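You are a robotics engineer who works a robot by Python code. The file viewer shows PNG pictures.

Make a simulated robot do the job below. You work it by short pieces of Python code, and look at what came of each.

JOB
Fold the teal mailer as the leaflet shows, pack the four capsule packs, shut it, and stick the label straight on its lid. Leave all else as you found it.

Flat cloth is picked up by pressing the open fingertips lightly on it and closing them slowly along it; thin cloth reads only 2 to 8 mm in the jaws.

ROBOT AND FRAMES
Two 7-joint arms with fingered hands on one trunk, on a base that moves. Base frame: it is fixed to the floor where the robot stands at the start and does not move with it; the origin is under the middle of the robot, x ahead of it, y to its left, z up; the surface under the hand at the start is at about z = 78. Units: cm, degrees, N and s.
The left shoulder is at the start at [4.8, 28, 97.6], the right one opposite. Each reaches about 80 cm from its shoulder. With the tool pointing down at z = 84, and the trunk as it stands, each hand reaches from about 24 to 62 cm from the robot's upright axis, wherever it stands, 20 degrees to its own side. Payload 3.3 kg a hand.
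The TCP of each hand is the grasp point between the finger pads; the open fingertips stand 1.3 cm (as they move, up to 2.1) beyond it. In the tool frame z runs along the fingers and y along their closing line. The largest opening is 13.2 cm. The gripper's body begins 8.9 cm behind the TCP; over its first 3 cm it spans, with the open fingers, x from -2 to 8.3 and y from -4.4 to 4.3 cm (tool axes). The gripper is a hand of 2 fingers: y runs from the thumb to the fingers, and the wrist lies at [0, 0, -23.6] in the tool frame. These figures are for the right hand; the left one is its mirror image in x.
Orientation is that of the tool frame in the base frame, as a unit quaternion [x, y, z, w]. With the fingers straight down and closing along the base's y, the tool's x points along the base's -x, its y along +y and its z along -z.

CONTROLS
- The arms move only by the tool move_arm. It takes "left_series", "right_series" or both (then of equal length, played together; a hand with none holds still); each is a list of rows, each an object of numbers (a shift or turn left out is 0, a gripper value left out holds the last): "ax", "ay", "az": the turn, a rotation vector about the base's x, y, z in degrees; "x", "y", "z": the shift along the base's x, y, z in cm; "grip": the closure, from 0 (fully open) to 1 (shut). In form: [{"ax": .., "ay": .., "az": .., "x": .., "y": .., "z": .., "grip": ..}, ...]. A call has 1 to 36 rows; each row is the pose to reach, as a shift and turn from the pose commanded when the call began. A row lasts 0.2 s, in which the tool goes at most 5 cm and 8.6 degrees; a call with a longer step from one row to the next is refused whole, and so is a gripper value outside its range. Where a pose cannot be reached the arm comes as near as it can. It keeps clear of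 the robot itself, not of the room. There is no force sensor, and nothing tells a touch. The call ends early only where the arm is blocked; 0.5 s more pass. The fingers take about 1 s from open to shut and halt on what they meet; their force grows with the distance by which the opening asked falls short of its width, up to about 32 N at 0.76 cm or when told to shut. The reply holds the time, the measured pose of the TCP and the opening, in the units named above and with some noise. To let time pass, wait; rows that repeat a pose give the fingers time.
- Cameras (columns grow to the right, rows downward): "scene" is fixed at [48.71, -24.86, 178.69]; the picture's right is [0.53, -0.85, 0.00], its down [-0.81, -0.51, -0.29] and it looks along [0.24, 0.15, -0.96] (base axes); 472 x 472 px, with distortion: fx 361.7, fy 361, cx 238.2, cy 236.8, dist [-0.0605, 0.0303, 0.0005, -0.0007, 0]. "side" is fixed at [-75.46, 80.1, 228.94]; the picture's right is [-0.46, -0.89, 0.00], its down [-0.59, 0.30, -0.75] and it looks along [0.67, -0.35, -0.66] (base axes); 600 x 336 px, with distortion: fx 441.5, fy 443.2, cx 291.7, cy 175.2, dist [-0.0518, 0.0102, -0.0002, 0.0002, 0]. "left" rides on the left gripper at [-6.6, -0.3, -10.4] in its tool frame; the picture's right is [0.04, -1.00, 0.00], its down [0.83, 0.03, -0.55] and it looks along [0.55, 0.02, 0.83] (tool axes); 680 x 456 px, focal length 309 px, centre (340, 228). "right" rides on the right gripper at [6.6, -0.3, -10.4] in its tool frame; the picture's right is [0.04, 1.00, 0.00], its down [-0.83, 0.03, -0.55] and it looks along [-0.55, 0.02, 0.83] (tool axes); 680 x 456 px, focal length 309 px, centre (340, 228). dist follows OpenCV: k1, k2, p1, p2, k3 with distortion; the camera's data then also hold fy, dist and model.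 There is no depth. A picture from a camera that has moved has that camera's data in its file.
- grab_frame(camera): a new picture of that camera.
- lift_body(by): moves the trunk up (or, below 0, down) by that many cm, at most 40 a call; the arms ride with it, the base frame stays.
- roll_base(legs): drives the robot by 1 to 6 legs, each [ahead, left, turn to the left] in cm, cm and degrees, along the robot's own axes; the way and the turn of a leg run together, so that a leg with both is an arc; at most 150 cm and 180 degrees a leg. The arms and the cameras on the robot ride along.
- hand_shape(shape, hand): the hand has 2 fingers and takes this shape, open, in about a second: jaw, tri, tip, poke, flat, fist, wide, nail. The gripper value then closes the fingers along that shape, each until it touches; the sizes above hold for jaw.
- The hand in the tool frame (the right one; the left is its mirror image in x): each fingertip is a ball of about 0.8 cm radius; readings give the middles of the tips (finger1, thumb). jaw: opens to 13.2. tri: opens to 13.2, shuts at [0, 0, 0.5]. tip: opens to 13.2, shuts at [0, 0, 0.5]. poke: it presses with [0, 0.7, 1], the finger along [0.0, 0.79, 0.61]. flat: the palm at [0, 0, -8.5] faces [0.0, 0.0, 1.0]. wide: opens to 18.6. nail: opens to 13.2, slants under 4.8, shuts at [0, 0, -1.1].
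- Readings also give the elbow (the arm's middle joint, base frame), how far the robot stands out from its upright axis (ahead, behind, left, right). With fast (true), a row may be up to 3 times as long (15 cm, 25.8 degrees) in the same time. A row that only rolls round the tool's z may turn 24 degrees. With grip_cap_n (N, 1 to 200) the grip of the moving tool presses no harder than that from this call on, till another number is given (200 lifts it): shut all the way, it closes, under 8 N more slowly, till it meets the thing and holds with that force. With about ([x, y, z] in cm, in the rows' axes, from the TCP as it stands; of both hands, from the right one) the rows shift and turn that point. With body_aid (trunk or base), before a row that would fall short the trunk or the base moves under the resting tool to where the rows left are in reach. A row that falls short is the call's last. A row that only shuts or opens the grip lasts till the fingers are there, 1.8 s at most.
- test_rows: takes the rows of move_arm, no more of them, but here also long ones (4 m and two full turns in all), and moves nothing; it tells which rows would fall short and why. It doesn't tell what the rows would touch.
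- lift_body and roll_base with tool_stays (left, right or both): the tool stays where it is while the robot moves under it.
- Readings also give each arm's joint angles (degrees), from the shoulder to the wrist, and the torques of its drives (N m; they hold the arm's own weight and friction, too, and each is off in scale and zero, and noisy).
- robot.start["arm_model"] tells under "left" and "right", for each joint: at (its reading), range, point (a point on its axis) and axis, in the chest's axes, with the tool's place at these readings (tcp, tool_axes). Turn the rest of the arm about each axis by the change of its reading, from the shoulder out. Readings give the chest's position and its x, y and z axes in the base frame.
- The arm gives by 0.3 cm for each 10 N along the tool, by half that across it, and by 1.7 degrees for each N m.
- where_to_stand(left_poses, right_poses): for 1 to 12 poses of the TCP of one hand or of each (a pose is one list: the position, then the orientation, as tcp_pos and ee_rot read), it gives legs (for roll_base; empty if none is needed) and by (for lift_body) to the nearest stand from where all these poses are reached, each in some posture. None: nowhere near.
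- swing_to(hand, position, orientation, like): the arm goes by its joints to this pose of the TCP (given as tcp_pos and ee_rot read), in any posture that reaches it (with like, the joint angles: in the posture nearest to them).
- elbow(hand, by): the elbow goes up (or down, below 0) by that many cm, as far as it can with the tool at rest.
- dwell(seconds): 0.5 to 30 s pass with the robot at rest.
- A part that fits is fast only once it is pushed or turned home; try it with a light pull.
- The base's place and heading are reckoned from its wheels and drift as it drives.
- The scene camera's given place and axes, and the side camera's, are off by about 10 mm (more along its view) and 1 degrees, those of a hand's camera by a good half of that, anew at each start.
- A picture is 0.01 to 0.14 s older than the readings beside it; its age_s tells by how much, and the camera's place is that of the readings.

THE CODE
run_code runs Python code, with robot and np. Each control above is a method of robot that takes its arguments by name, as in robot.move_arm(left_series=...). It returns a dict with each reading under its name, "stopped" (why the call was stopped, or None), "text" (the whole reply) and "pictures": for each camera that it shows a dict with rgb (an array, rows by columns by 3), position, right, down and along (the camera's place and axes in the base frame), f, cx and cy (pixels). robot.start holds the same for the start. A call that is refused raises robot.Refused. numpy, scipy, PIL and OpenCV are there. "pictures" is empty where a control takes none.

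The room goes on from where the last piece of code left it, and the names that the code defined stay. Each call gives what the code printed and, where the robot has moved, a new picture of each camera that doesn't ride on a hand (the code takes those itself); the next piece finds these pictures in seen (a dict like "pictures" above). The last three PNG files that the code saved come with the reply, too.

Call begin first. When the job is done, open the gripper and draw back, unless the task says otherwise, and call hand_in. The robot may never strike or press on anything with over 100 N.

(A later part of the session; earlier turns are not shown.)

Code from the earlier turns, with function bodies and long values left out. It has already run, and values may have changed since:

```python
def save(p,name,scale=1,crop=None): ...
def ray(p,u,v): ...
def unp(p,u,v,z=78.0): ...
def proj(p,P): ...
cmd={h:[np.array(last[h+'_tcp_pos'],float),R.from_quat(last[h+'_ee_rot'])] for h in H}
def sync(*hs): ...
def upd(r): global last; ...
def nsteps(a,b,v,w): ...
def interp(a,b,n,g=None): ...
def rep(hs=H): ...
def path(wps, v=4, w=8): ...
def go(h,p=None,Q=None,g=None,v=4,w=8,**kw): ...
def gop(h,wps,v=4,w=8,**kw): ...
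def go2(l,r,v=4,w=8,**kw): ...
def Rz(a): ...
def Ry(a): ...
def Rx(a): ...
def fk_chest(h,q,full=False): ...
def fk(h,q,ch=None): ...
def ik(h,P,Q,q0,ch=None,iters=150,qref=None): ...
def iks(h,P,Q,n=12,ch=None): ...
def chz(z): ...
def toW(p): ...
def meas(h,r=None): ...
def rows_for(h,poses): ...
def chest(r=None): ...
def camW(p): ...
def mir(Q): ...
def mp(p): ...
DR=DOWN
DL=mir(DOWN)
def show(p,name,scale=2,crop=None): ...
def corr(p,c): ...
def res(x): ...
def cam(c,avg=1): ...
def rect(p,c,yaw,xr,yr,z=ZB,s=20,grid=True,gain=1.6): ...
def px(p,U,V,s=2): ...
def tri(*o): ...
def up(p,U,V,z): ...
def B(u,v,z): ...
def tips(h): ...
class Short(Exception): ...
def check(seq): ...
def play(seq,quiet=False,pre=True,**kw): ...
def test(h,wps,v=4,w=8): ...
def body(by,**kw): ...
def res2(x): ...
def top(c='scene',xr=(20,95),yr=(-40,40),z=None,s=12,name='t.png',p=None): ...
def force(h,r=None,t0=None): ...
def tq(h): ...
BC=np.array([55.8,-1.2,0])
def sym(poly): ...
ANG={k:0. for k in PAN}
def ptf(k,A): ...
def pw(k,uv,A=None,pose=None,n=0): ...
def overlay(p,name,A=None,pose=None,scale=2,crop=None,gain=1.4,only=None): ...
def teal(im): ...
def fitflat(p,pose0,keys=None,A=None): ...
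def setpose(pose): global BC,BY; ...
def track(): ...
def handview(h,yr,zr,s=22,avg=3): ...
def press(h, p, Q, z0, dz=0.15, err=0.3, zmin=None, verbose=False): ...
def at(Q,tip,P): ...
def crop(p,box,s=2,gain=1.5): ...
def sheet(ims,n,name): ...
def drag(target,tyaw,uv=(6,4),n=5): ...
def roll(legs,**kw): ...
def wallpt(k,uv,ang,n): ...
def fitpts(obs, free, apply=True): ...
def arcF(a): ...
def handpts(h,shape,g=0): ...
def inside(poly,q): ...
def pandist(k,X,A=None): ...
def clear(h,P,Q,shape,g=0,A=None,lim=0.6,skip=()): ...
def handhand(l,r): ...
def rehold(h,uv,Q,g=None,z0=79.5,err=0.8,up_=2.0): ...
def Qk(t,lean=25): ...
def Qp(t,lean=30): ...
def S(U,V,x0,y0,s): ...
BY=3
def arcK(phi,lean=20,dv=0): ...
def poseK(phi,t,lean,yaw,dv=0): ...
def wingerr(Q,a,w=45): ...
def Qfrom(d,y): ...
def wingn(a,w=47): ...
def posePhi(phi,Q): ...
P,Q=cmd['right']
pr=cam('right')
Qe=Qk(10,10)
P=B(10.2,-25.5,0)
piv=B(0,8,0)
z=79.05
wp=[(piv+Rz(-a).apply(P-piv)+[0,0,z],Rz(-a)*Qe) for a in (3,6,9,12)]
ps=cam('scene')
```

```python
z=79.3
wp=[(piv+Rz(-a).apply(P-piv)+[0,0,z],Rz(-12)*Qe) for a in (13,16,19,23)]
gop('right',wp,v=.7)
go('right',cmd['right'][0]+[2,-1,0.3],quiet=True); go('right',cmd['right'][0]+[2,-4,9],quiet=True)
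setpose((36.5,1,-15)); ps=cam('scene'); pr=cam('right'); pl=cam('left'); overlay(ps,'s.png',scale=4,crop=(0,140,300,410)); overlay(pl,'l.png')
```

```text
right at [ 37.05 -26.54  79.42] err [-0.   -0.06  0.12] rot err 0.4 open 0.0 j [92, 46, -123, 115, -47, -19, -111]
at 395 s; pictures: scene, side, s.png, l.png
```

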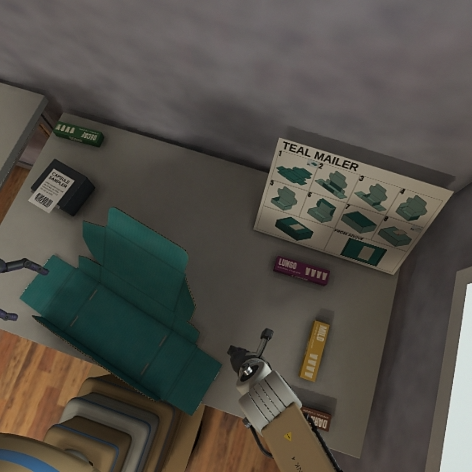

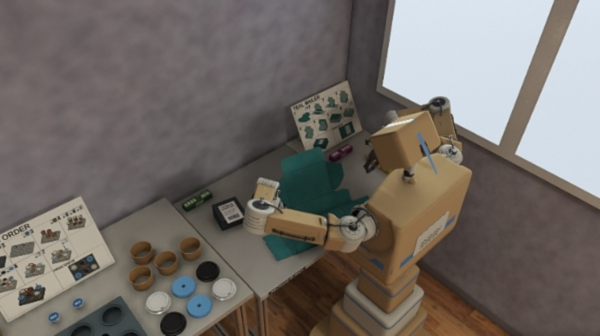

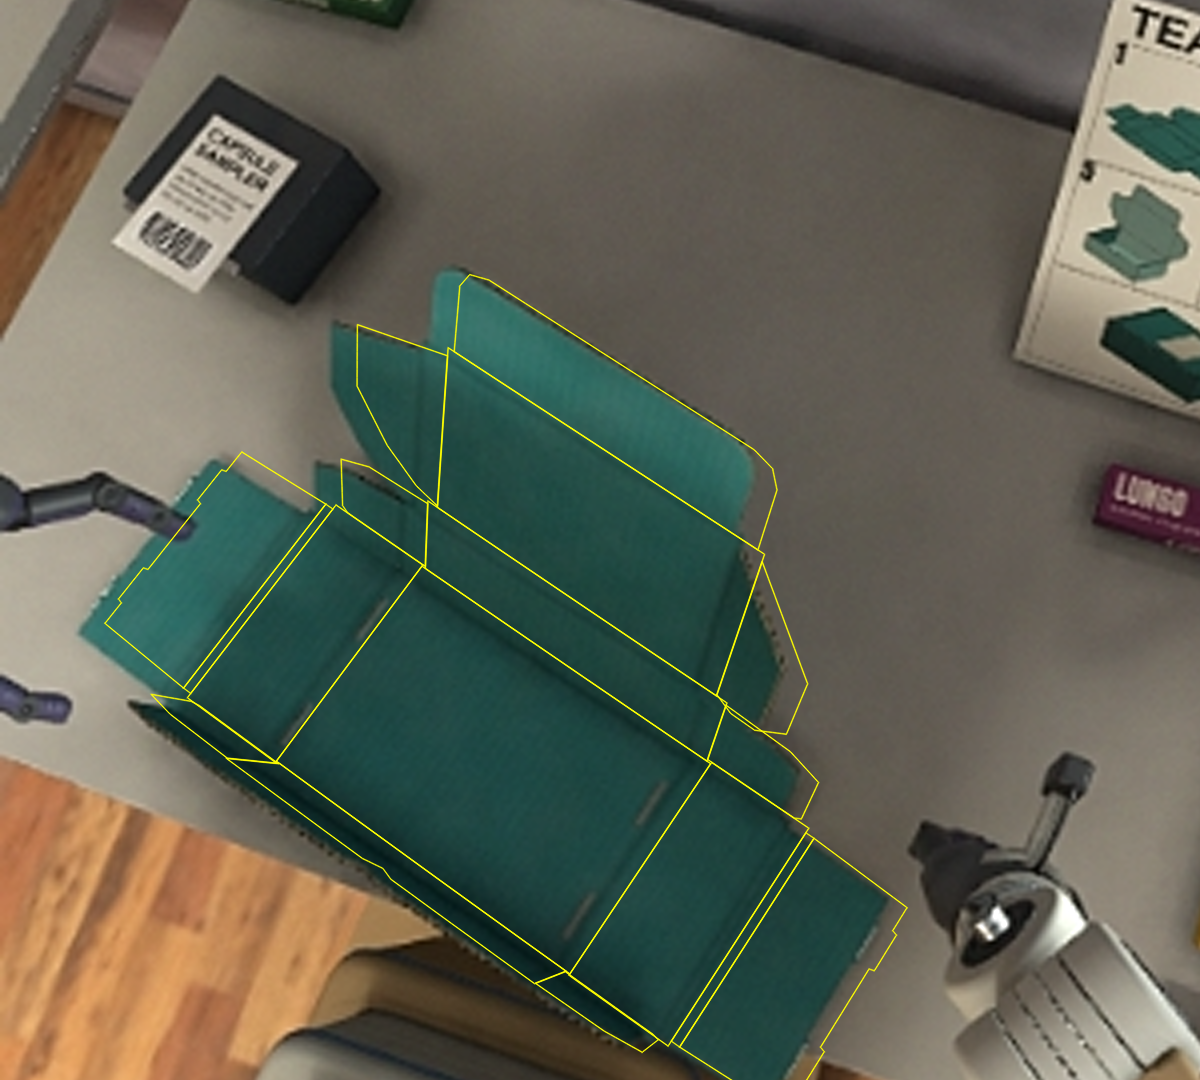

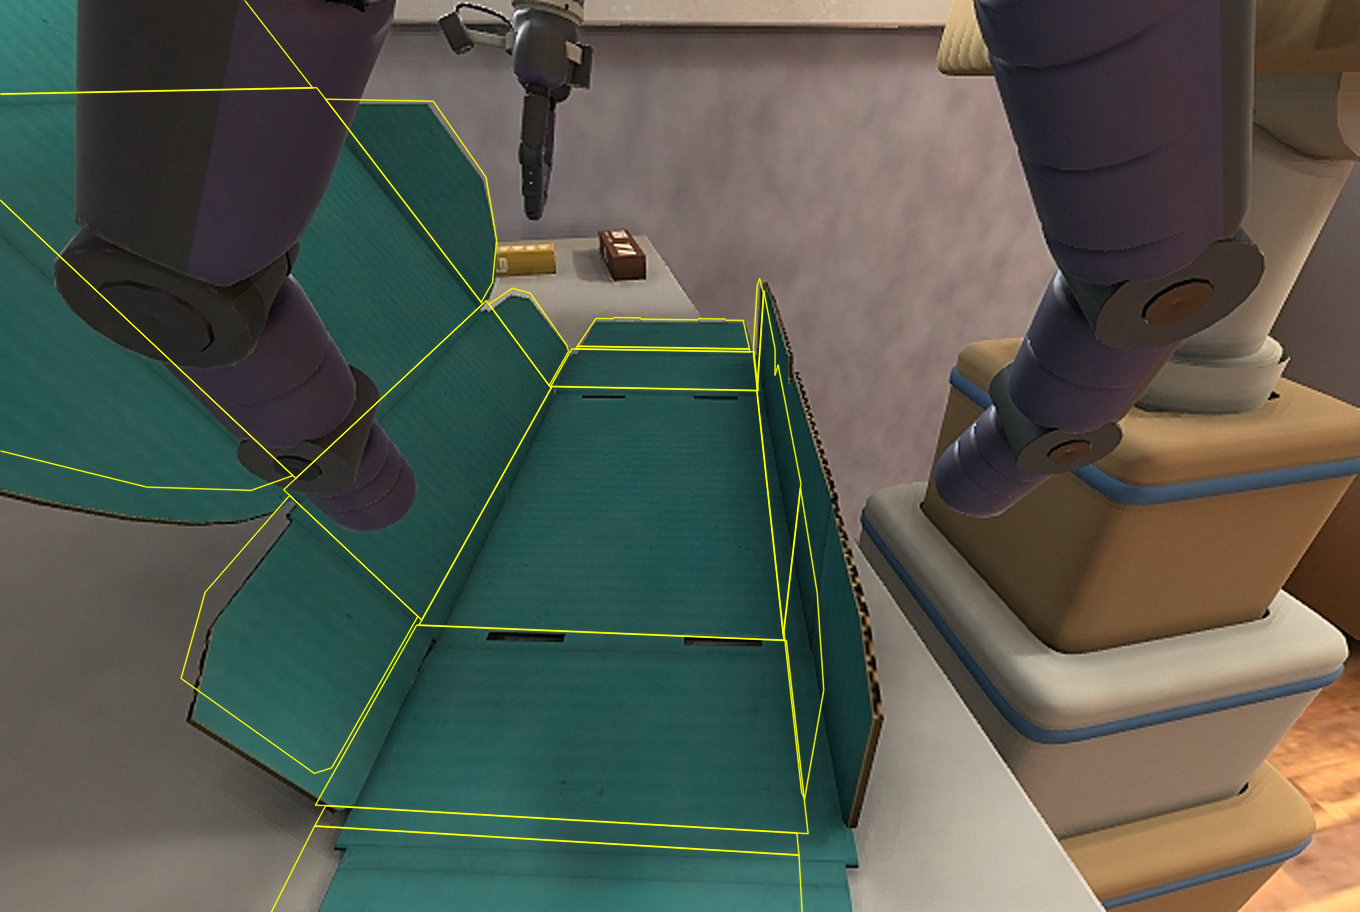

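```python
fitpts([(pl,'base',(4.2,11.67),526,636),(pl,'base',(-4.2,11.67),723,641),(pl,'base',(4.2,-11.67),603,397),(pl,'base',(-4.2,-11.67),715,398),(pl,'eKL',(13.85,19.45),189,720),(pl,'eFL',(-13.85,19.45),879,715),(pl,'SL',(-8,20.15),857,866),(pl,'SL',(8,20.15),336,848),(ps,'WL',(28,18.05),*S(331,322,0,140,4))],['x','y','a','K','lid','F'])
upd(robot.hand_shape(shape='flat',hand='right'))
ft=np.array([0,3.13,1.59])
def pushK(a,r=10.3,v=-8.0,n=-1.15):
    s=np.clip((a-60)/75,0,1); Q=Qk(0+15*s,68-23*s)
    return (at(Q,ft,wallpt('K',(7.9+r,v),a,n)),Q)
QhL=Rz(BY-90)*Ry(-30)*DL; PhL=B(0,22.3,79.5)
for a in (60,75,90,105,120,135):
    A=dict(ANG,K=a,lid=5)
    print(a,clear('right',*pushK(a),'flat',0,A,lim=.3),clear('left',PhL,QhL,'jaw',.2,A,lim=1.5,skip=('IL','table','SL','PL')))
test('right',[(pushK(50,v=-26)[0]+[0,0,4],pushK(50)[1]),pushK(48,v=-22),pushK(50)]+[pushK(a) for a in range(60,141,10)])
test('left',[(PhL+[0,0,8],QhL),(PhL,QhL)])
```

```text
{'x': 35.95, 'y': 2.18, 'a': -13.48, 'K': 58.39, 'lid': -1.14, 'F': 90.17} res [ 0.3 -1.1 -0.1 -0.7  0.3 -0.3  0.  -0.2 -0.1 -0.3  0.  -1.2  0.1  1.4 -0.2  0.8  0.4  0.5]
60 {'lid:thmid': -1.1, 'lid:thdist': -0.7, 'lid:thdistTIP': -0.4, 'lid:f1mid': -0.1, 'lid:f1dist': 0.2, 'WR:thprox': -1.0, 'WR:thmid': -0.8, 'WR:f1mid': -0.1, 'WR:palm': -1.6} {}
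75 {'lid:thprox': -0.4, 'lid:thmid': -0.9, 'lid:thdist': -0.2, 'lid:thdistTIP': -0.0, 'lid:f1mid': -0.0, 'lid:f1dist': 0.3, 'WR:thprox': -0.8, 'WR:thmid': -0.9, 'WR:f1mid': -0.0, 'WR:palm': -0.5} {}
90 {'lid:thprox': 0.1, 'lid:thmid': 0.1, 'lid:f1mid': 0.2, 'WR:thprox': 0.1, 'WR:thmid': 0.1, 'WR:f1mid': 0.2} {}
105 {} {}
120 {} {}
135 {} {}
right True 
left True
at 396 s; pictures: scene, side
```

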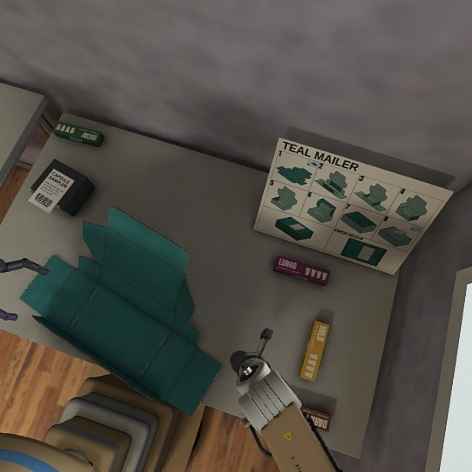

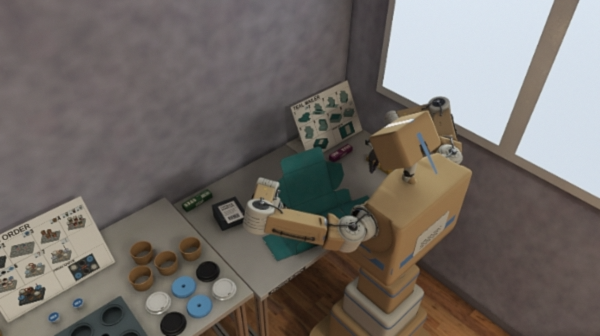

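```python
def pushK(a,r=10.3,v=-8.0,n=-1.1):
    s=np.clip((a-60)/75,0,1); t=(a-90)*(0.9 if a<90 else .45); Q=Rz(6*(1-s))*Qk(t,68-23*s)
    return (at(Q,ft,wallpt('K',(7.9+r,v),a,n)),Q)
for a in (58,75,90,105,120,135):
    A=dict(ANG,K=a,lid=0 if a<60 else 6)
    print(a,clear('right',*pushK(a),'flat',0,A,lim=.5))
app=[(pushK(48,v=-26)[0]+[0,0,2],pushK(48)[1]),pushK(48,v=-20),pushK(50)]
for w_ in app: print(clear('right',*w_,'flat',0,lim=1))
if test('right',app+[pushK(a) for a in range(60,141,10)]):
    gop('left',[(PhL+[0,0,8],QhL),(PhL+[0,0,1.5],QhL)],quiet=True)
    press('left',PhL,QhL,79.5,dz=.25,err=1.0)
    gop('right',app,v=2.5)
    a=crop(cam('right'),(0,0,680,456),1)
    gop('right',[pushK(a) for a in range(58,101,7)],v=.7)
    pl=cam('left'); overlay(pl,'l.png',A=dict(ANG,K=97,lid=8)); sheet([a,crop(cam('right'),(0,0,680,456),1)],2,'a.png')
```

```text
58 {'lid:thprox': 0.3, 'lid:thmid': -0.1, 'lid:thdist': 0.1, 'lid:thdistTIP': 0.1, 'lid:f1mid': 0.1, 'lid:f1dist': 0.2, 'lid:f1distTIP': 0.1, 'WR:thprox': 0.3, 'WR:thmid': -0.0, 'WR:f1mid': 0.2}
75 {'lid:f1mid': 0.4, 'lid:f1dist': 0.5, 'lid:f1distTIP': 0.4}
90 {'lid:f1mid': 0.4, 'lid:f1dist': 0.5, 'lid:f1distTIP': 0.4}
105 {'lid:f1mid': 0.5, 'lid:f1distTIP': 0.4}
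120 {'lid:f1distTIP': 0.4}
135 {'lid:f1distTIP': 0.4}
{}
{}
{}
right False right hand would fall short: row 11, 12, 16 (row 11: the arm is stretched; short by 2.2 cm and 1.0 degrees; another posture of the arm reaches the last pose; with body_aid the robot looks for a place from which the rows are in reach)
at 396 s; pictures: scene, side
```

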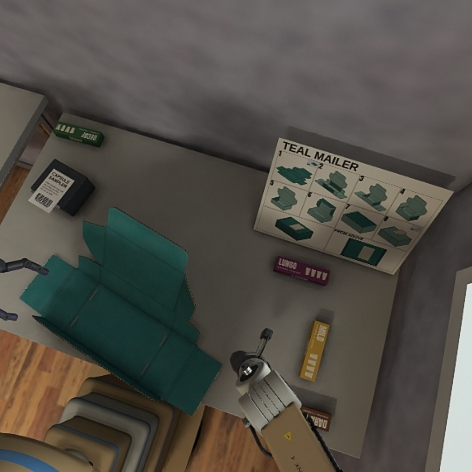

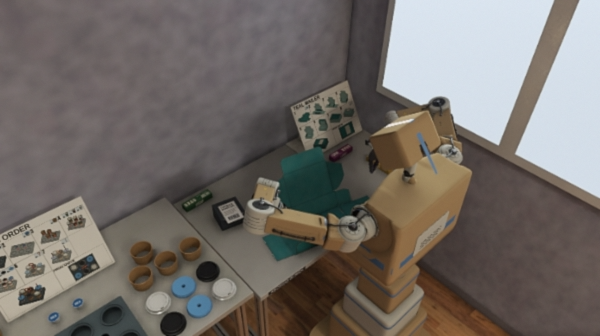

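```python
body(-5,tool_stays='both')
def pushK(a,r=10.3,v=-8.0,n=-1.1):
    s=np.clip((a-60)/75,0,1); t=(max(a,58)-90)*(0.9 if a<90 else .45); Q=Rz(3*(1-s))*Qk(t,68-23*s)
    return (at(Q,ft,wallpt('K',(7.9+r,v),a,n)),Q)
app=[pushK(51,v=-23),pushK(52)]
for w_ in app: print(clear('right',*w_,'flat',0,lim=1))
S_,nm=handpts('right','flat'); X=app[0][1].apply(S_[:,:3])+app[0][0]; print((X[:,2]-S_[:,3]).min(),X[-5:])
if test('right',app+[pushK(a) for a in range(60,141,10)]):
    gop('left',[(PhL+[0,0,8],QhL),(PhL+[0,0,1.5],QhL)],quiet=True)
    press('left',PhL,QhL,79.5,dz=.25,err=1.0)
    gop('right',app,v=2.5)
    a=crop(cam('right'),(0,0,680,456),1)
    gop('right',[pushK(a) for a in range(58,101,7)],v=.7)
    pl=cam('left'); overlay(pl,'l.png',A=dict(ANG,K=97,lid=8)); sheet([a,crop(cam('right'),(0,0,680,456),1)],2,'a.png')
```

```text
chest [  1.6    0.06 116.07] None
left at [38.03 22.17 92.12] err [0. 0. 0.] rot err 0.0 open 10.59 j [116, 48, -116, 108, -56, 28, -35]
right at [ 41.19 -31.53  88.54] err [0. 0. 0.] rot err 0.0 open 0.0 j [116, 54, -118, 115, -63, 3, -113]
{}
{'lid:thmid': 0.9, 'WR:thmid': 0.9}
84.642350972852 [[ 47.21 -46.63  96.3 ]
 [ 53.2  -35.56  89.02]
 [ 53.56 -37.04  89.32]
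 [ 52.03 -38.83  90.91]
 [ 50.31 -39.45  92.2 ]]
right True 
left pressed: cmd z 78.50 lag 1.22 tips [35.33 24.93 79.26 47.35 22.1  79.24]
right at [50.26 -9.55 88.42] err [-0.12  0.18 -0.26] rot err 0.4 open 0.0 j [74, 31, -92, 57, -30, 55, -104]
right at [40.78 -6.95 91.88] err [-0.13 -0.17 -0.11] rot err 0.3 open 0.0 j [79, 50, -89, 116, -31, 1, -110]
at 410 s; pictures: scene, side, l.png, a.png
```

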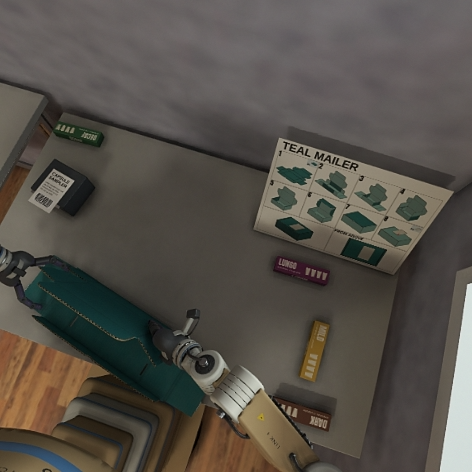

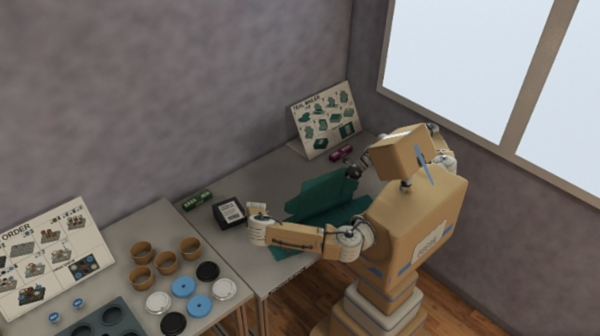

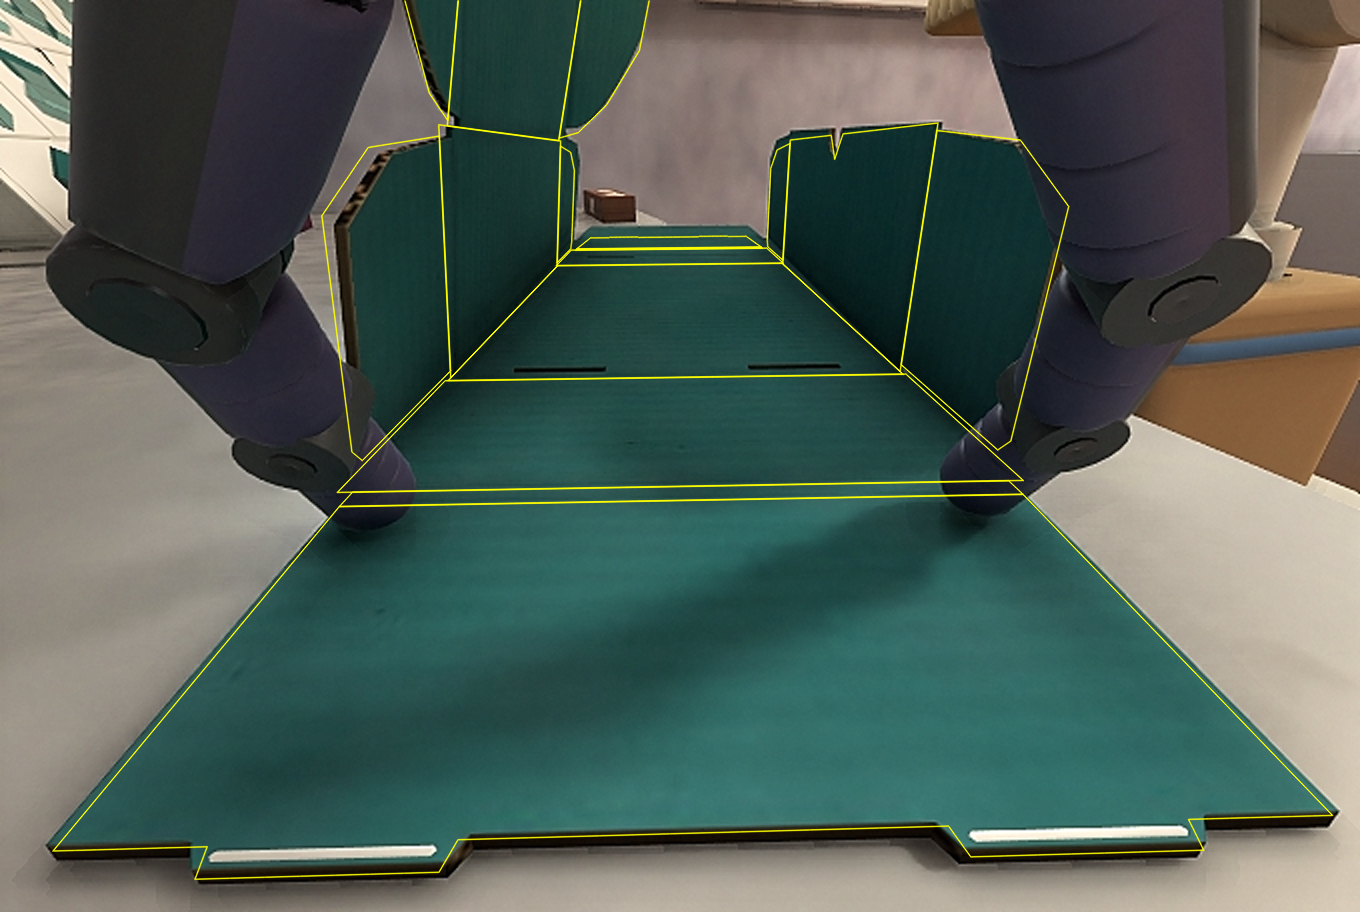

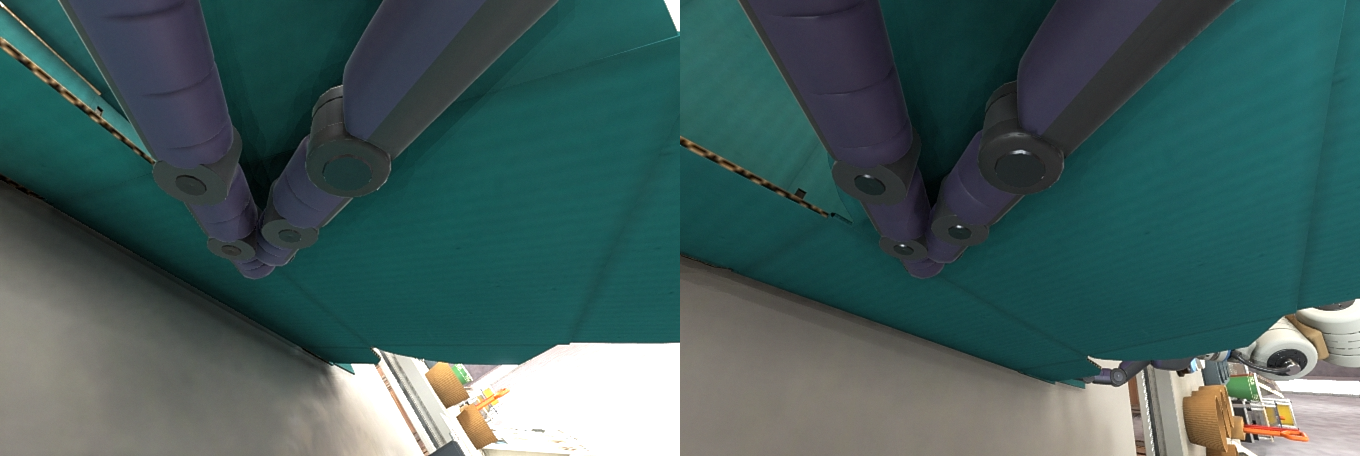

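```python
gop('right',[pushK(a) for a in (107,114,121,128,135)],v=.7)
upd(robot.dwell(seconds=1.5))
pl1=cam('left'); overlay(pl1,'l.png',A=dict(ANG,K=134,lid=6),scale=1.5)
gop('right',[pushK(a) for a in range(128,72,-8)],v=.9)
pl=cam('left'); overlay(pl,'l2.png',A=dict(ANG,K=92,lid=0))
```

```text
right at [34.6  -4.61 89.38] err [ 0.03 -0.02  0.01] rot err 0.4 open 0.0 j [80, 40, -94, 137, -41, -39, -102]
right at [45.06 -8.04 91.46] err [-0.06  0.11 -0.14] rot err 0.3 open 0.0 j [75, 45, -86, 95, -31, 24, -110]
at 419 s; pictures: scene, side, l.png, l2.png
```

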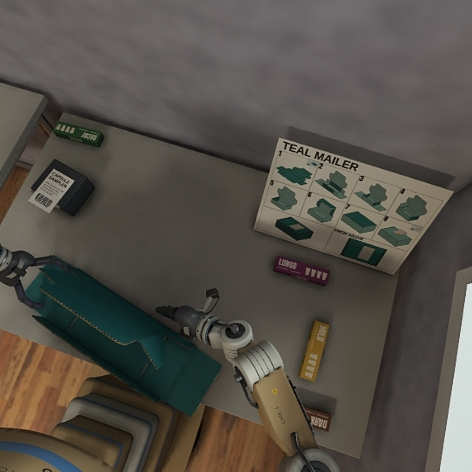

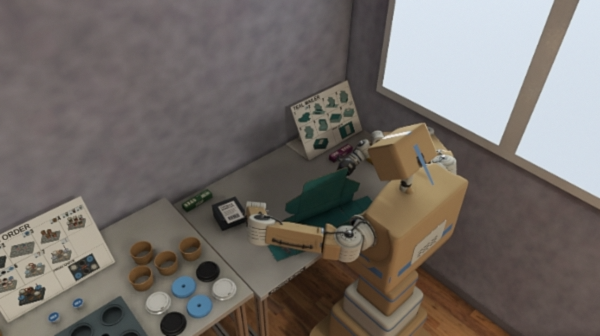

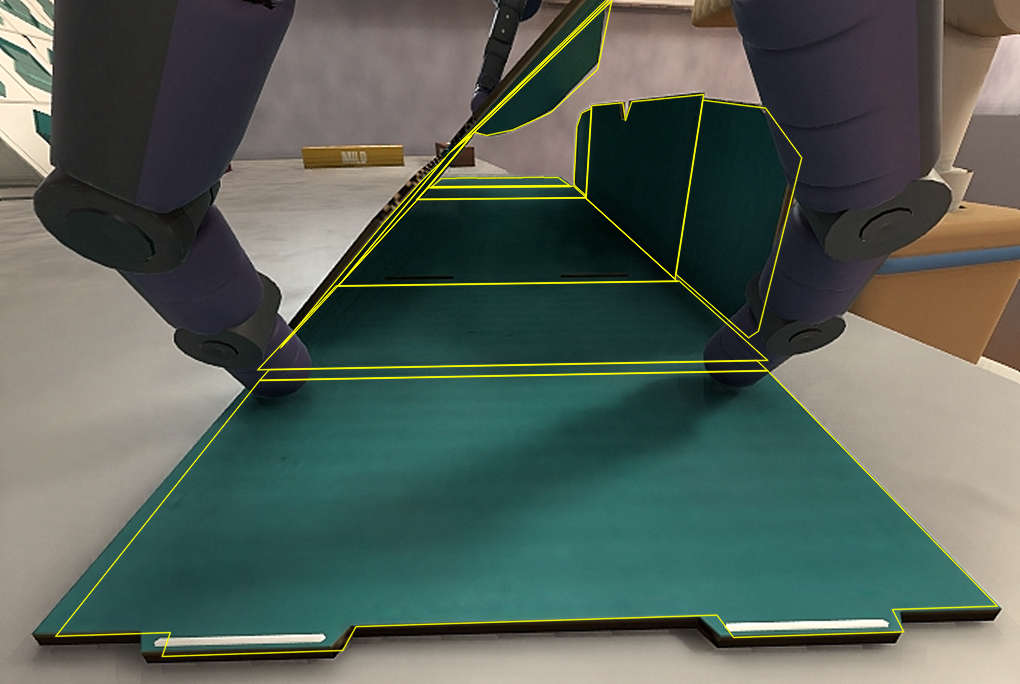

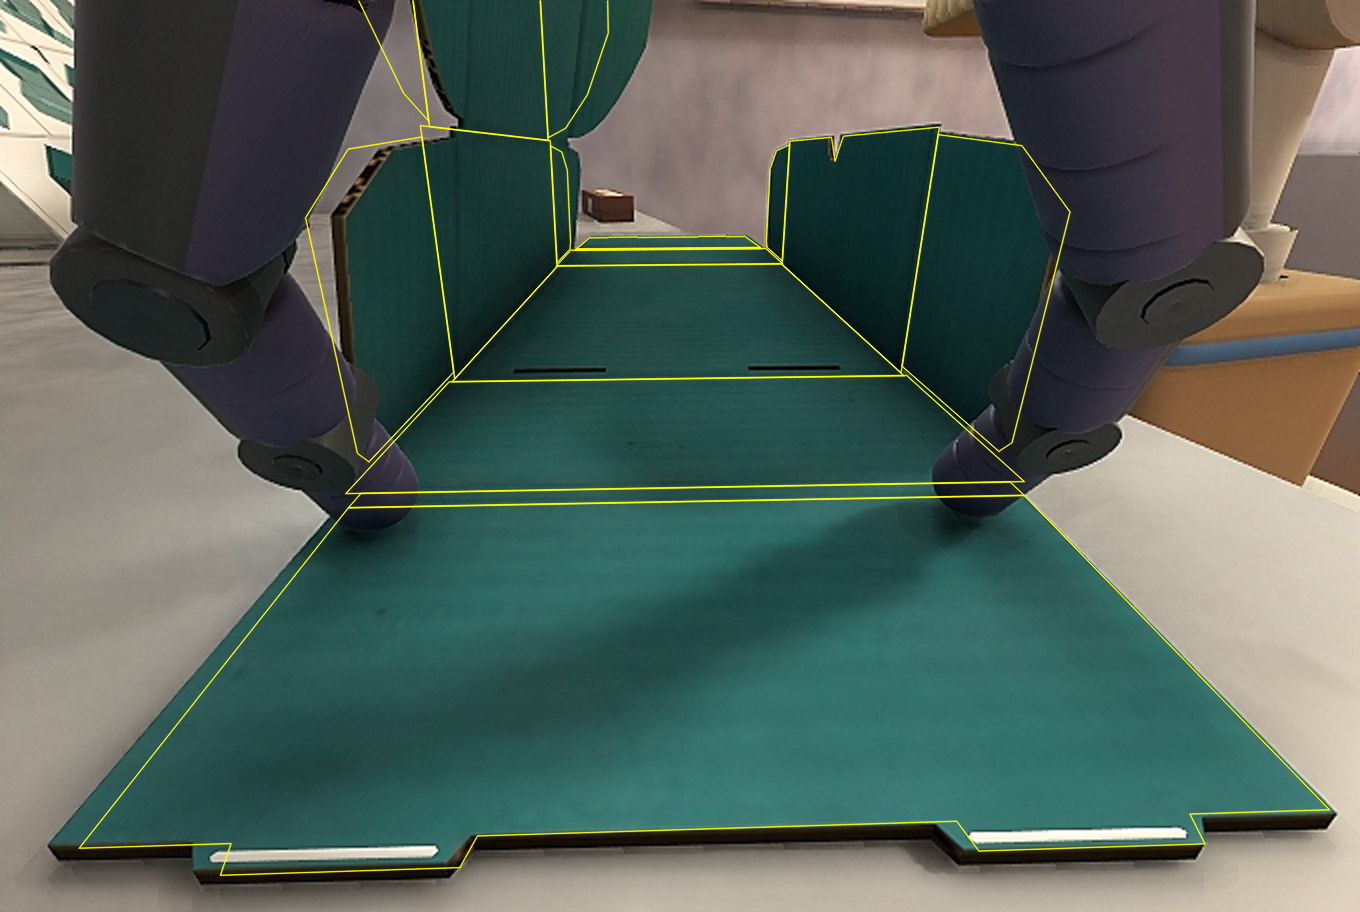

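```python
upd(robot.dwell(seconds=4)); pl2=cam('left')
ANG.update(K=99,lid=4)
fitpts([(pl,'base',(4.2,11.67),560,370),(pl,'base',(-4.2,11.67),794,368),(pl,'eKL',(13.85,19.45),338,217),(pl,'K',(15.75,12),454,128),(pl,'F',(-15.65,12),939,126),(pl,'WR',(22.4,-18.05),646,48),(pl,'IL',(7.3,28.35),52,847),(pl,'IL',(-7.3,28.35),1335,812),(pl,'IR',(7.3,-28.35),590,237),(pl,'IR',(-7.3,-28.35),745,236)],['x','y','a','K','lid','F'])
print(np.abs(pl2['rgb'].astype(int)-pl['rgb']).mean())
def earpose(h,k,a,s=5.4,hgt=2.8,n=-1.05,lean=62,t=0):
    sg=1 if k[2]=='L' else -1; su=1 if k[1]=='K' else -1
    Q=Rz(BY)*(lambda q:mir(q) if h=='left' else q)(Ry(-t)*Rx(lean)*Rz(180)*DR)
    return (at(Q,ft,wallpt(k,(su*(7.9+hgt),sg*(12+s)),a,n)),Q)
for k in('eKR','eFR'):
    A=dict(ANG); 
    if k=='eFR': A['eKR']=88
    for a in (0,30,60,90,125):
        print(k,a,clear('right',*earpose('right',k,a),'flat',0,dict(A,**{k:a}),lim=.8))
wpK=[earpose('right','eKR',a) for a in range(-15,126,10)]
test('right',[earpose('right','eKR',-15,s=13)]+wpK)
wpF=[earpose('right','eFR',a) for a in range(-15,126,10)]
test('right',[earpose('right','eFR',-15,s=13)]+wpF)
overlay(pl2,'l.png',scale=1.5)
```

```text
{'x': 35.98, 'y': 2.24, 'a': -13.8, 'K': 99.53, 'lid': 4.17, 'F': 89.97} res [ 0.3 -2.5 -0.1 -2.1 -0.4 -2.4  0.6 -0.7 -0.  -0.5  1.2 -1.2 -4.9 -1.9  5.6 -3.4 -0.6 -0.5 -0.9 -0.4]
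6.875733144134847
eKR 0 {'eKR:thmid': 0.4, 'eKR:thdist': 0.5, 'eKR:thdistTIP': 0.3, 'eKR:f1mid': -0.0, 'eKR:f1dist': 0.1, 'eKR:f1distTIP': 0.1}
eKR 30 {'eKR:thdistTIP': 0.7, 'eKR:f1dist': 0.6, 'eKR:f1distTIP': 0.1}
eKR 60 {'eKR:f1distTIP': 0.1}
eKR 90 {'eKR:f1distTIP': 0.1}
eKR 125 {'eKR:thdistTIP': 0.6, 'eKR:f1distTIP': 0.1, 'WR:thprox': -0.7, 'WR:palm': -0.9}
eFR 0 {'eFR:thmid': -0.1, 'eFR:thdist': 0.1, 'eFR:thdistTIP': 0.1, 'eFR:f1mid': -0.1, 'eFR:f1dist': 0.1, 'eFR:f1distTIP': 0.1}
eFR 30 {'eFR:thdist': 0.7, 'eFR:thdistTIP': 0.5, 'eFR:f1dist': 0.6, 'eFR:f1distTIP': 0.1}
eFR 60 {'eFR:thdistTIP': 0.7, 'eFR:f1distTIP': 0.1}
eFR 90 {'eFR:f1distTIP': 0.1}
eFR 125 {'eFR:thdistTIP': 0.7, 'eFR:f1distTIP': 0.1}
right True 
right True
at 423 s; pictures: scene, side, l.png
```

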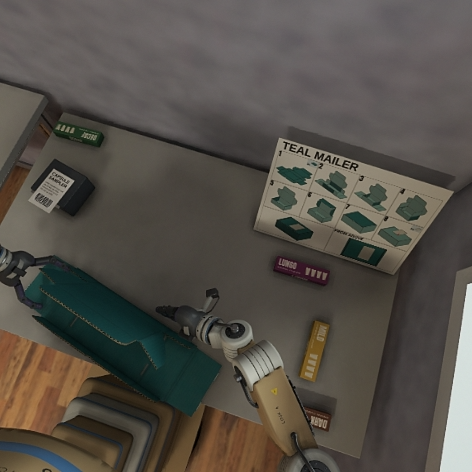

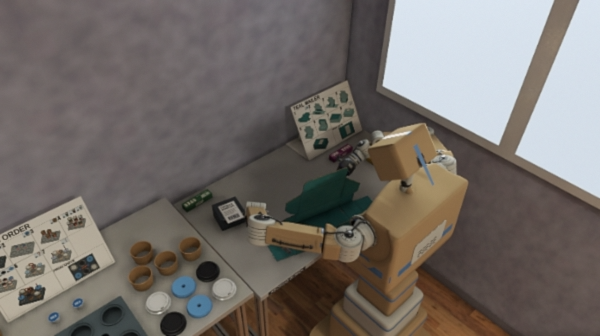

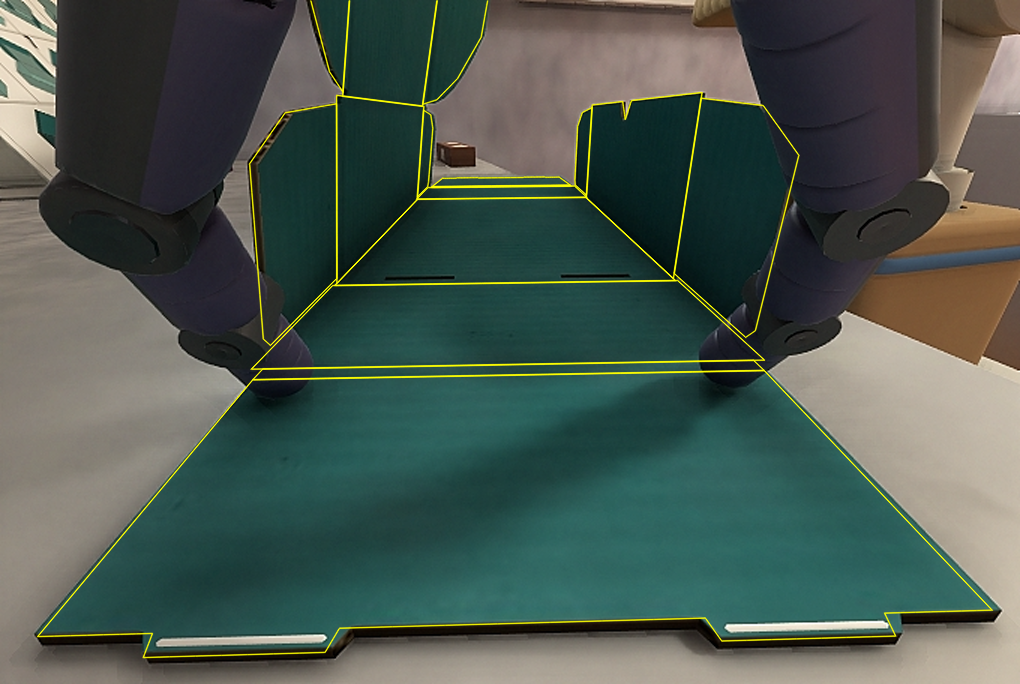

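```python
def backK(a,v=-16.2,n=1.1):
    Q=Qk(0,66); A=dict(ANG,K=a,lid=4 if a>95 else 0,WR=30 if a>95 else 24)
    return (at(Q,ft,pw('WR',(24.5,v),A,n=n)[0]),Q)
def shift(w,dv=0,du=0,dz=0): return (w[0]+Rz(BY).apply([du,dv,dz]),w[1])
app=[shift(cmd['right'],-17,1),shift(backK(104),-8),backK(104)]
wp=[backK(a) for a in (99,94,89,84,80)]
for w_ in app: print(clear('right',*w_,'flat',0,lim=1))
print(clear('right',*wp[-1],'flat',0,dict(ANG,K=80,lid=0,WR=24),lim=1))
if test('right',app+wp):
    gop('right',app,v=3,quiet=True); gop('right',wp,v=.8,quiet=True)
    a=crop(cam('left'),(120,0,560,260),1.5)
    gop('right',[backK(90),backK(100)],v=1,quiet=True)
    pl=cam('left'); overlay(pl,'l.png',A=dict(ANG,K=90,lid=0)); save(a,'a.png')
```

```text
{}
{}
{'WR:thmid': -0.7, 'WR:thdist': -0.3, 'WR:thdistTIP': 0.2, 'WR:f1mid': -0.1, 'WR:f1dist': 0.3, 'WR:f1distTIP': 0.9}
{'WR:thmid': -0.4, 'WR:thdist': -0.2, 'WR:thdistTIP': -0.1, 'WR:f1mid': -0.8, 'WR:f1dist': -0.5, 'WR:f1distTIP': -0.1}
right True
at 431 s; pictures: scene, side, l.png, a.png
```

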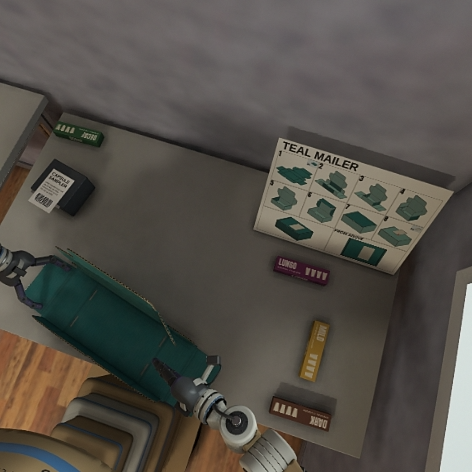

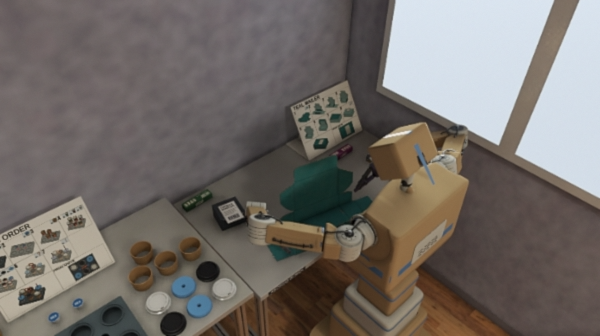

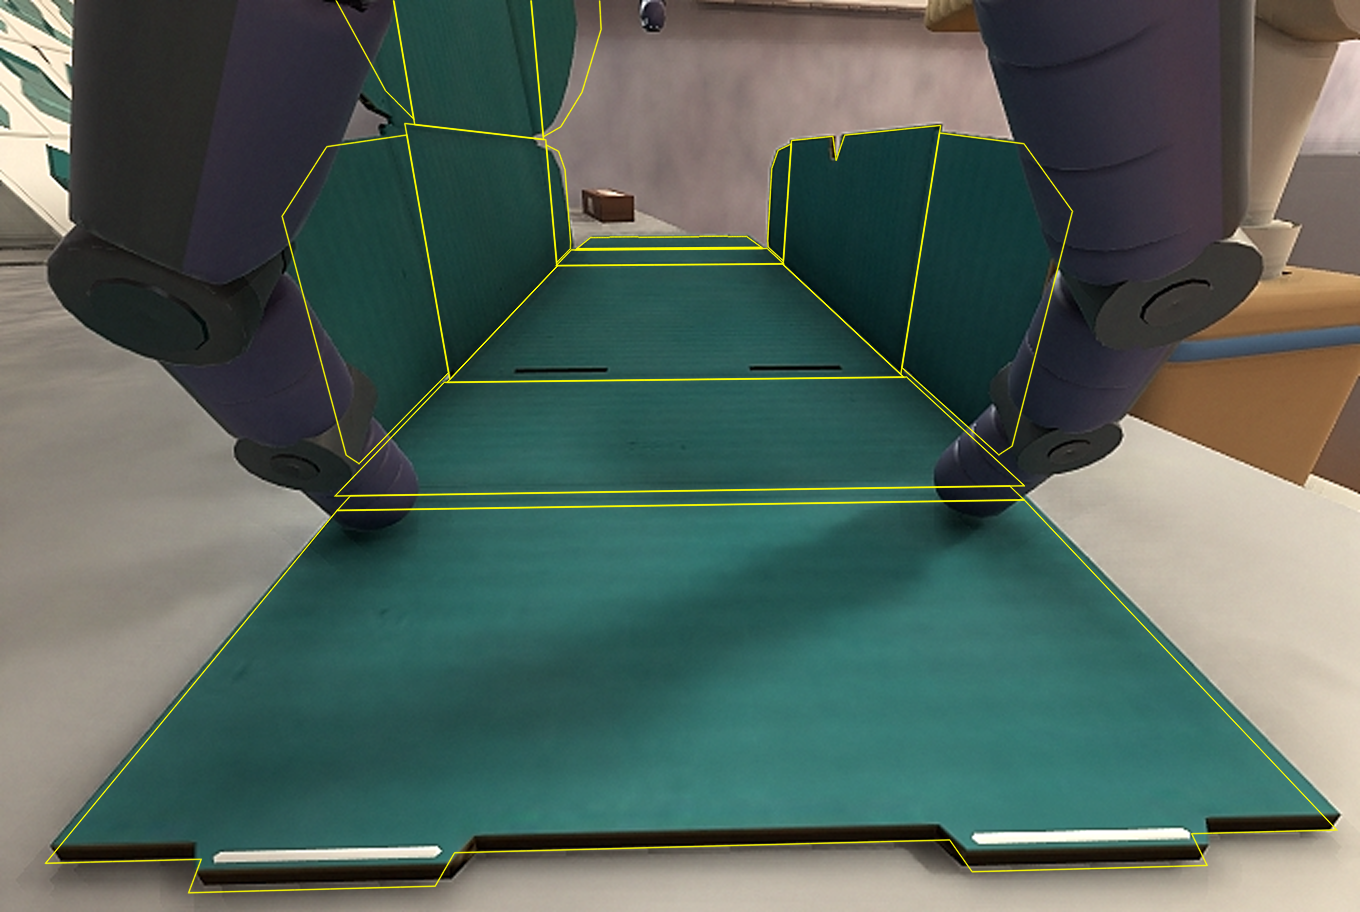

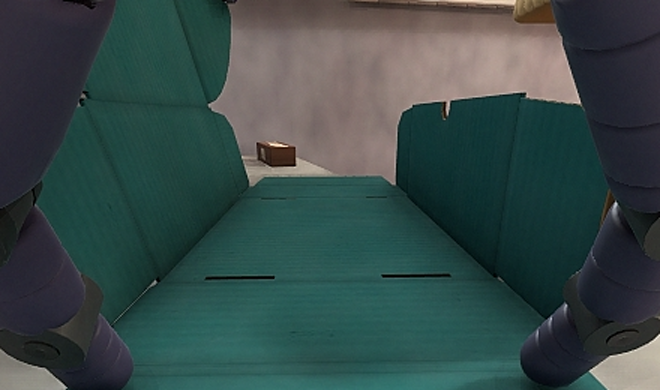

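```python
ANG.update(K=86,lid=-2,WR=25)
def ear(h,k,peak,hgt=3.2,lean=68,dw=1.0):
    e=lambda a,**kw:earpose(h,k,a,hgt=hgt,lean=lean,**kw)
    sg=1 if k[2]=='L' else -1
    for a in (0,60,peak): print(a,clear(h,*e(a),'flat',0,dict(ANG,**{k:a}),lim=.5,skip=(k,)))
    app=[shift(e(-20),sg*8,0,4),e(-20)]
    wp=[e(a) for a in np.linspace(-10,peak,14)]
    gop(h,app,v=3,quiet=True); gop(h,wp,v=.8,quiet=True); upd(robot.dwell(seconds=dw))
    o='left' if h=='right' else 'right'; p1=cam(o)
    gop(h,[e(a) for a in np.linspace(peak-10,70,5)]+[shift(e(70),sg*5)],v=1,quiet=True)
    return p1,cam(o),cam(h)
go('right',*shift(cmd['right'],-7),quiet=True)
p1,pl,pr=ear('right','eKR',122)
save(crop(p1,(200,0,480,200),4),'a.png'); ANG['eKR']=85
overlay(pl,'l.png',scale=4,crop=(200,0,480,200)); overlay(pr,'r.png')
```

```text
0 {}
60 {}
122 {}
at 444 s; pictures: scene, side, a.png, l.png, r.png
```

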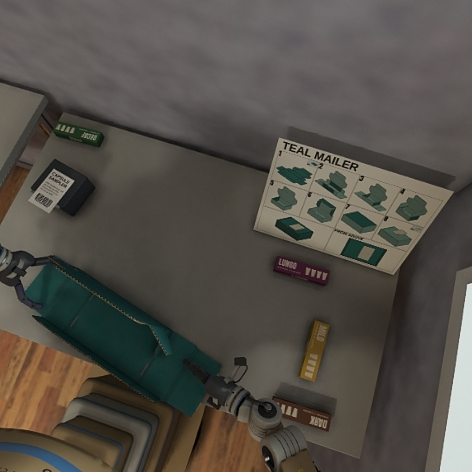

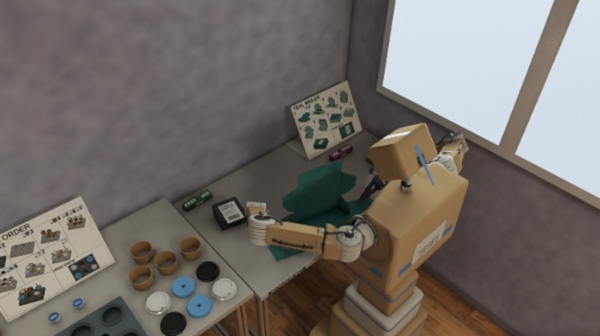

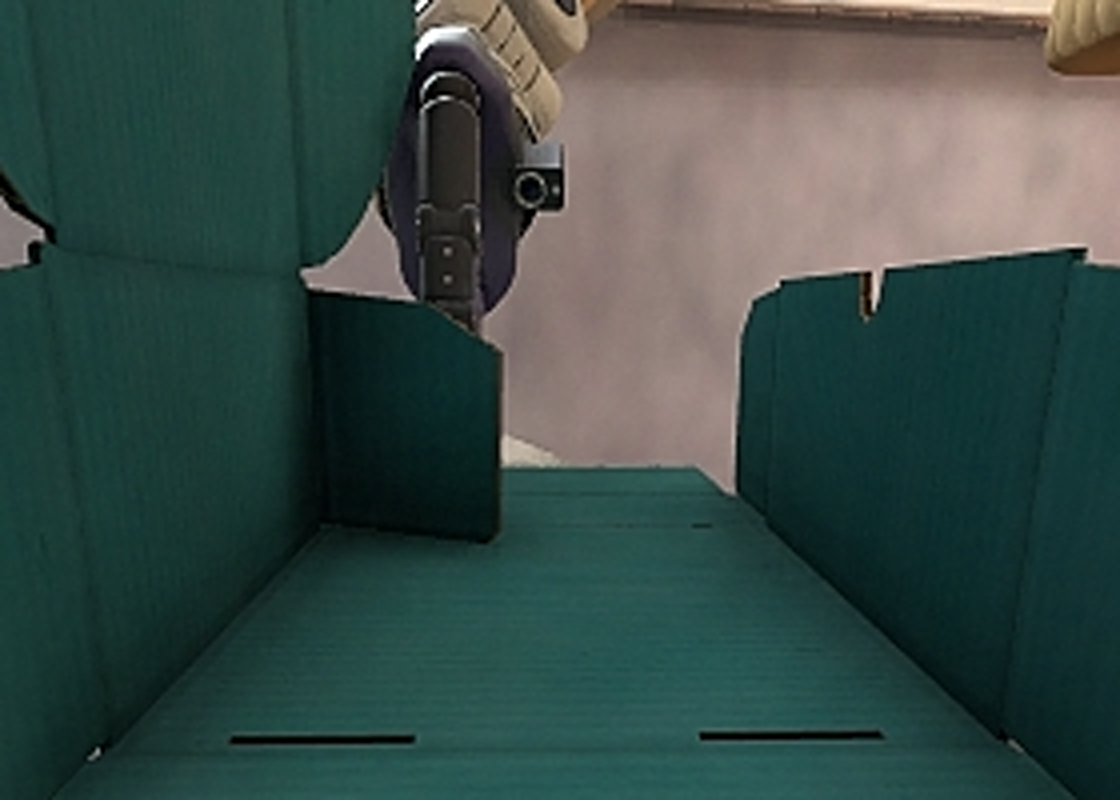

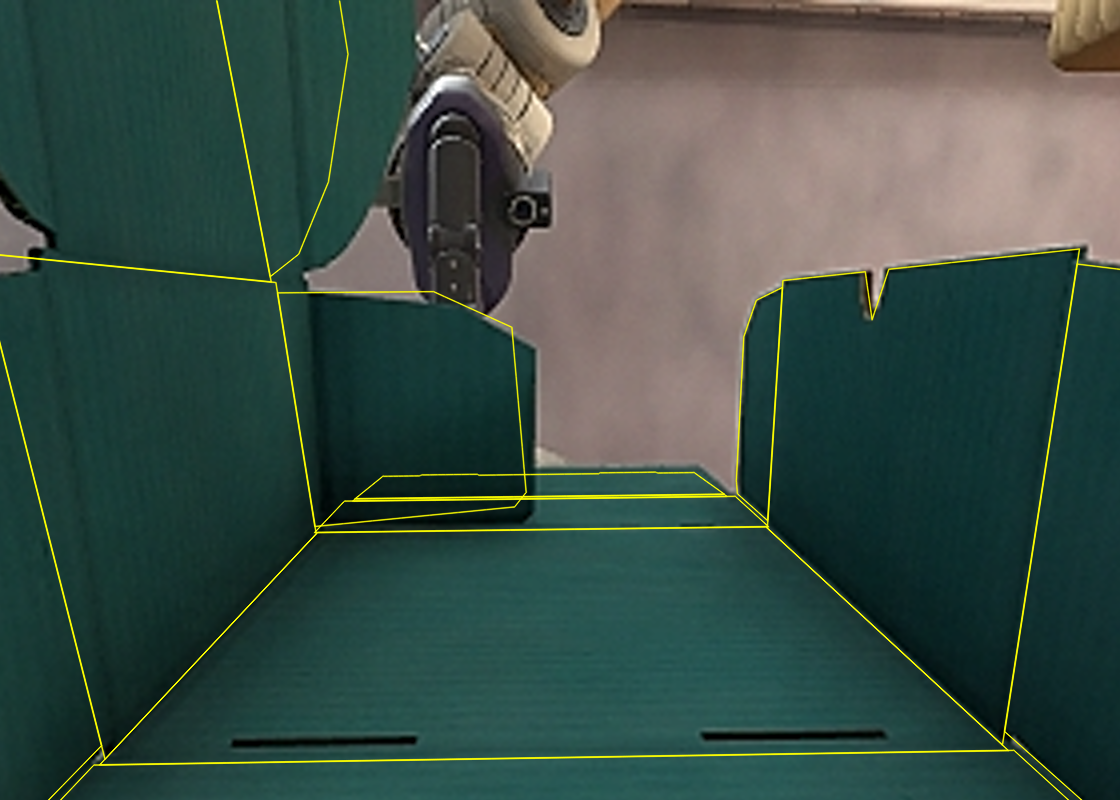

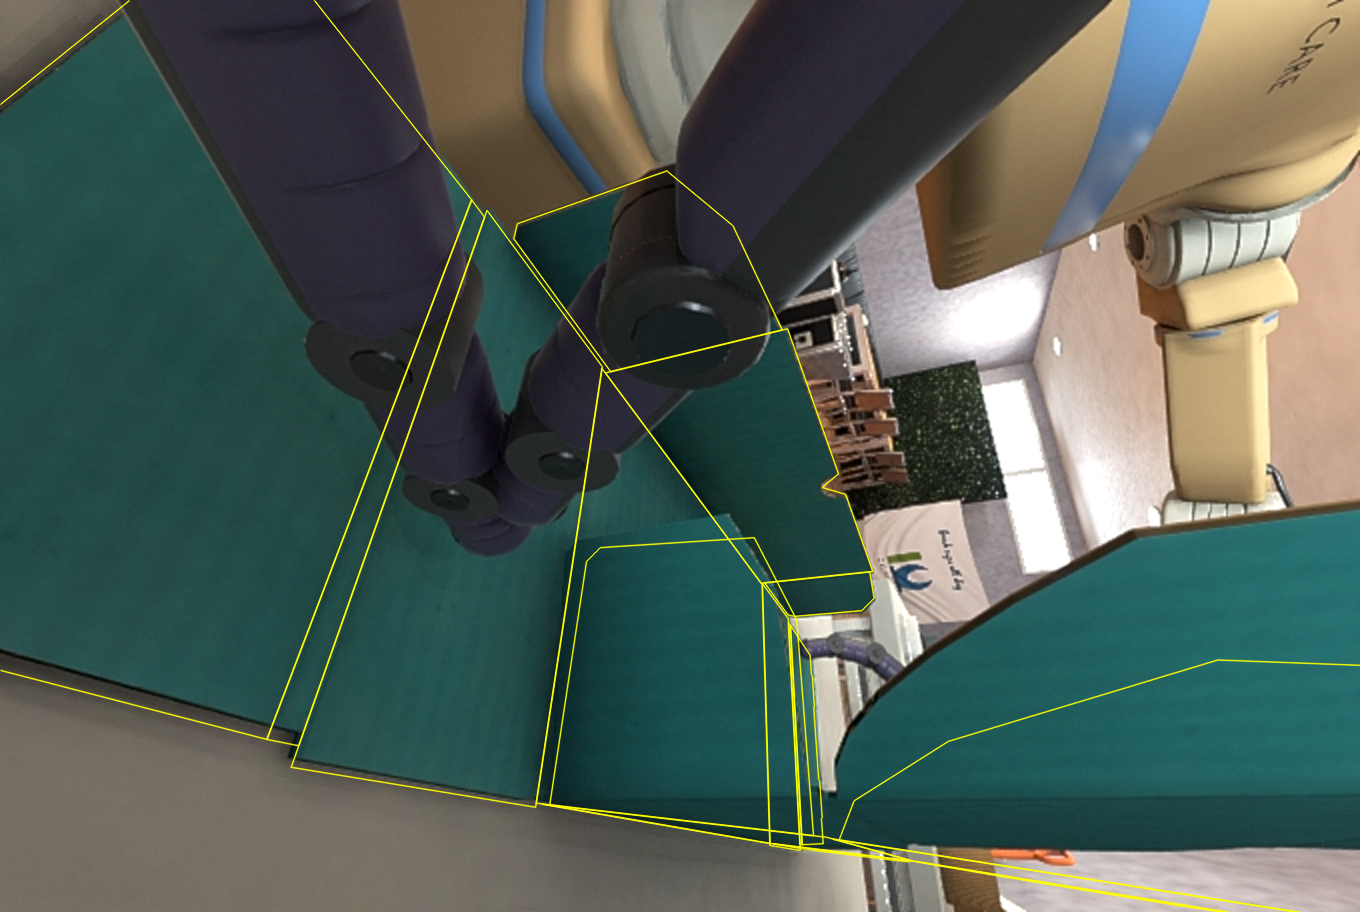

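```python
fitpts([(pr,'eKR',(13.85,-19.45),729,515),(pr,'eKR',(8.6,-19.45),580,540),(pr,'WR',(22.4,-18.05),1135,533),(pr,'lid',(15.9,-11.2),835,792),(pr,'SR',(8,-20.15),297,759),(pl,'eKR',(13.85,-19.45),*S(535,348,200,0,4)),(pl,'lid',(15.9,-11.2),*S(303,272,200,0,4)),(pl,'lid',(15.9,11.2),*S(53,240,200,0,4)),(pl,'base',(4.2,11.67),*S(324,742,200,0,4)),(pl,'F',(-15.65,12),*S(1083,248,200,0,4))],['x','y','a','K','lid','WR','eKR','F'])
go('right',*shift(cmd['right'],-4,0,2),quiet=True)
p1,pl,pr=ear('right','eFR',122,hgt=2.8,lean=66)
ANG['eFR']=88
overlay(pl,'l.png',scale=4,crop=(200,0,480,200)); overlay(pr,'r.png')
```

```text
{'x': 35.87, 'y': 2.32, 'a': -13.95, 'K': 91.87, 'lid': -0.77, 'WR': 28.87, 'eKR': 83.21, 'F': 90.52} res [ 0.2 -0.4  0.8 -1.   0.  -0.  -0.6 -1.   0.2  1.3 -0.  -0.9  0.4 -1.  -0.5 -0.5 -0.3 -2.1 -0.  -0.2]
0 {}
60 {}
122 {}
at 457 s; pictures: scene, side, l.png, r.png
```

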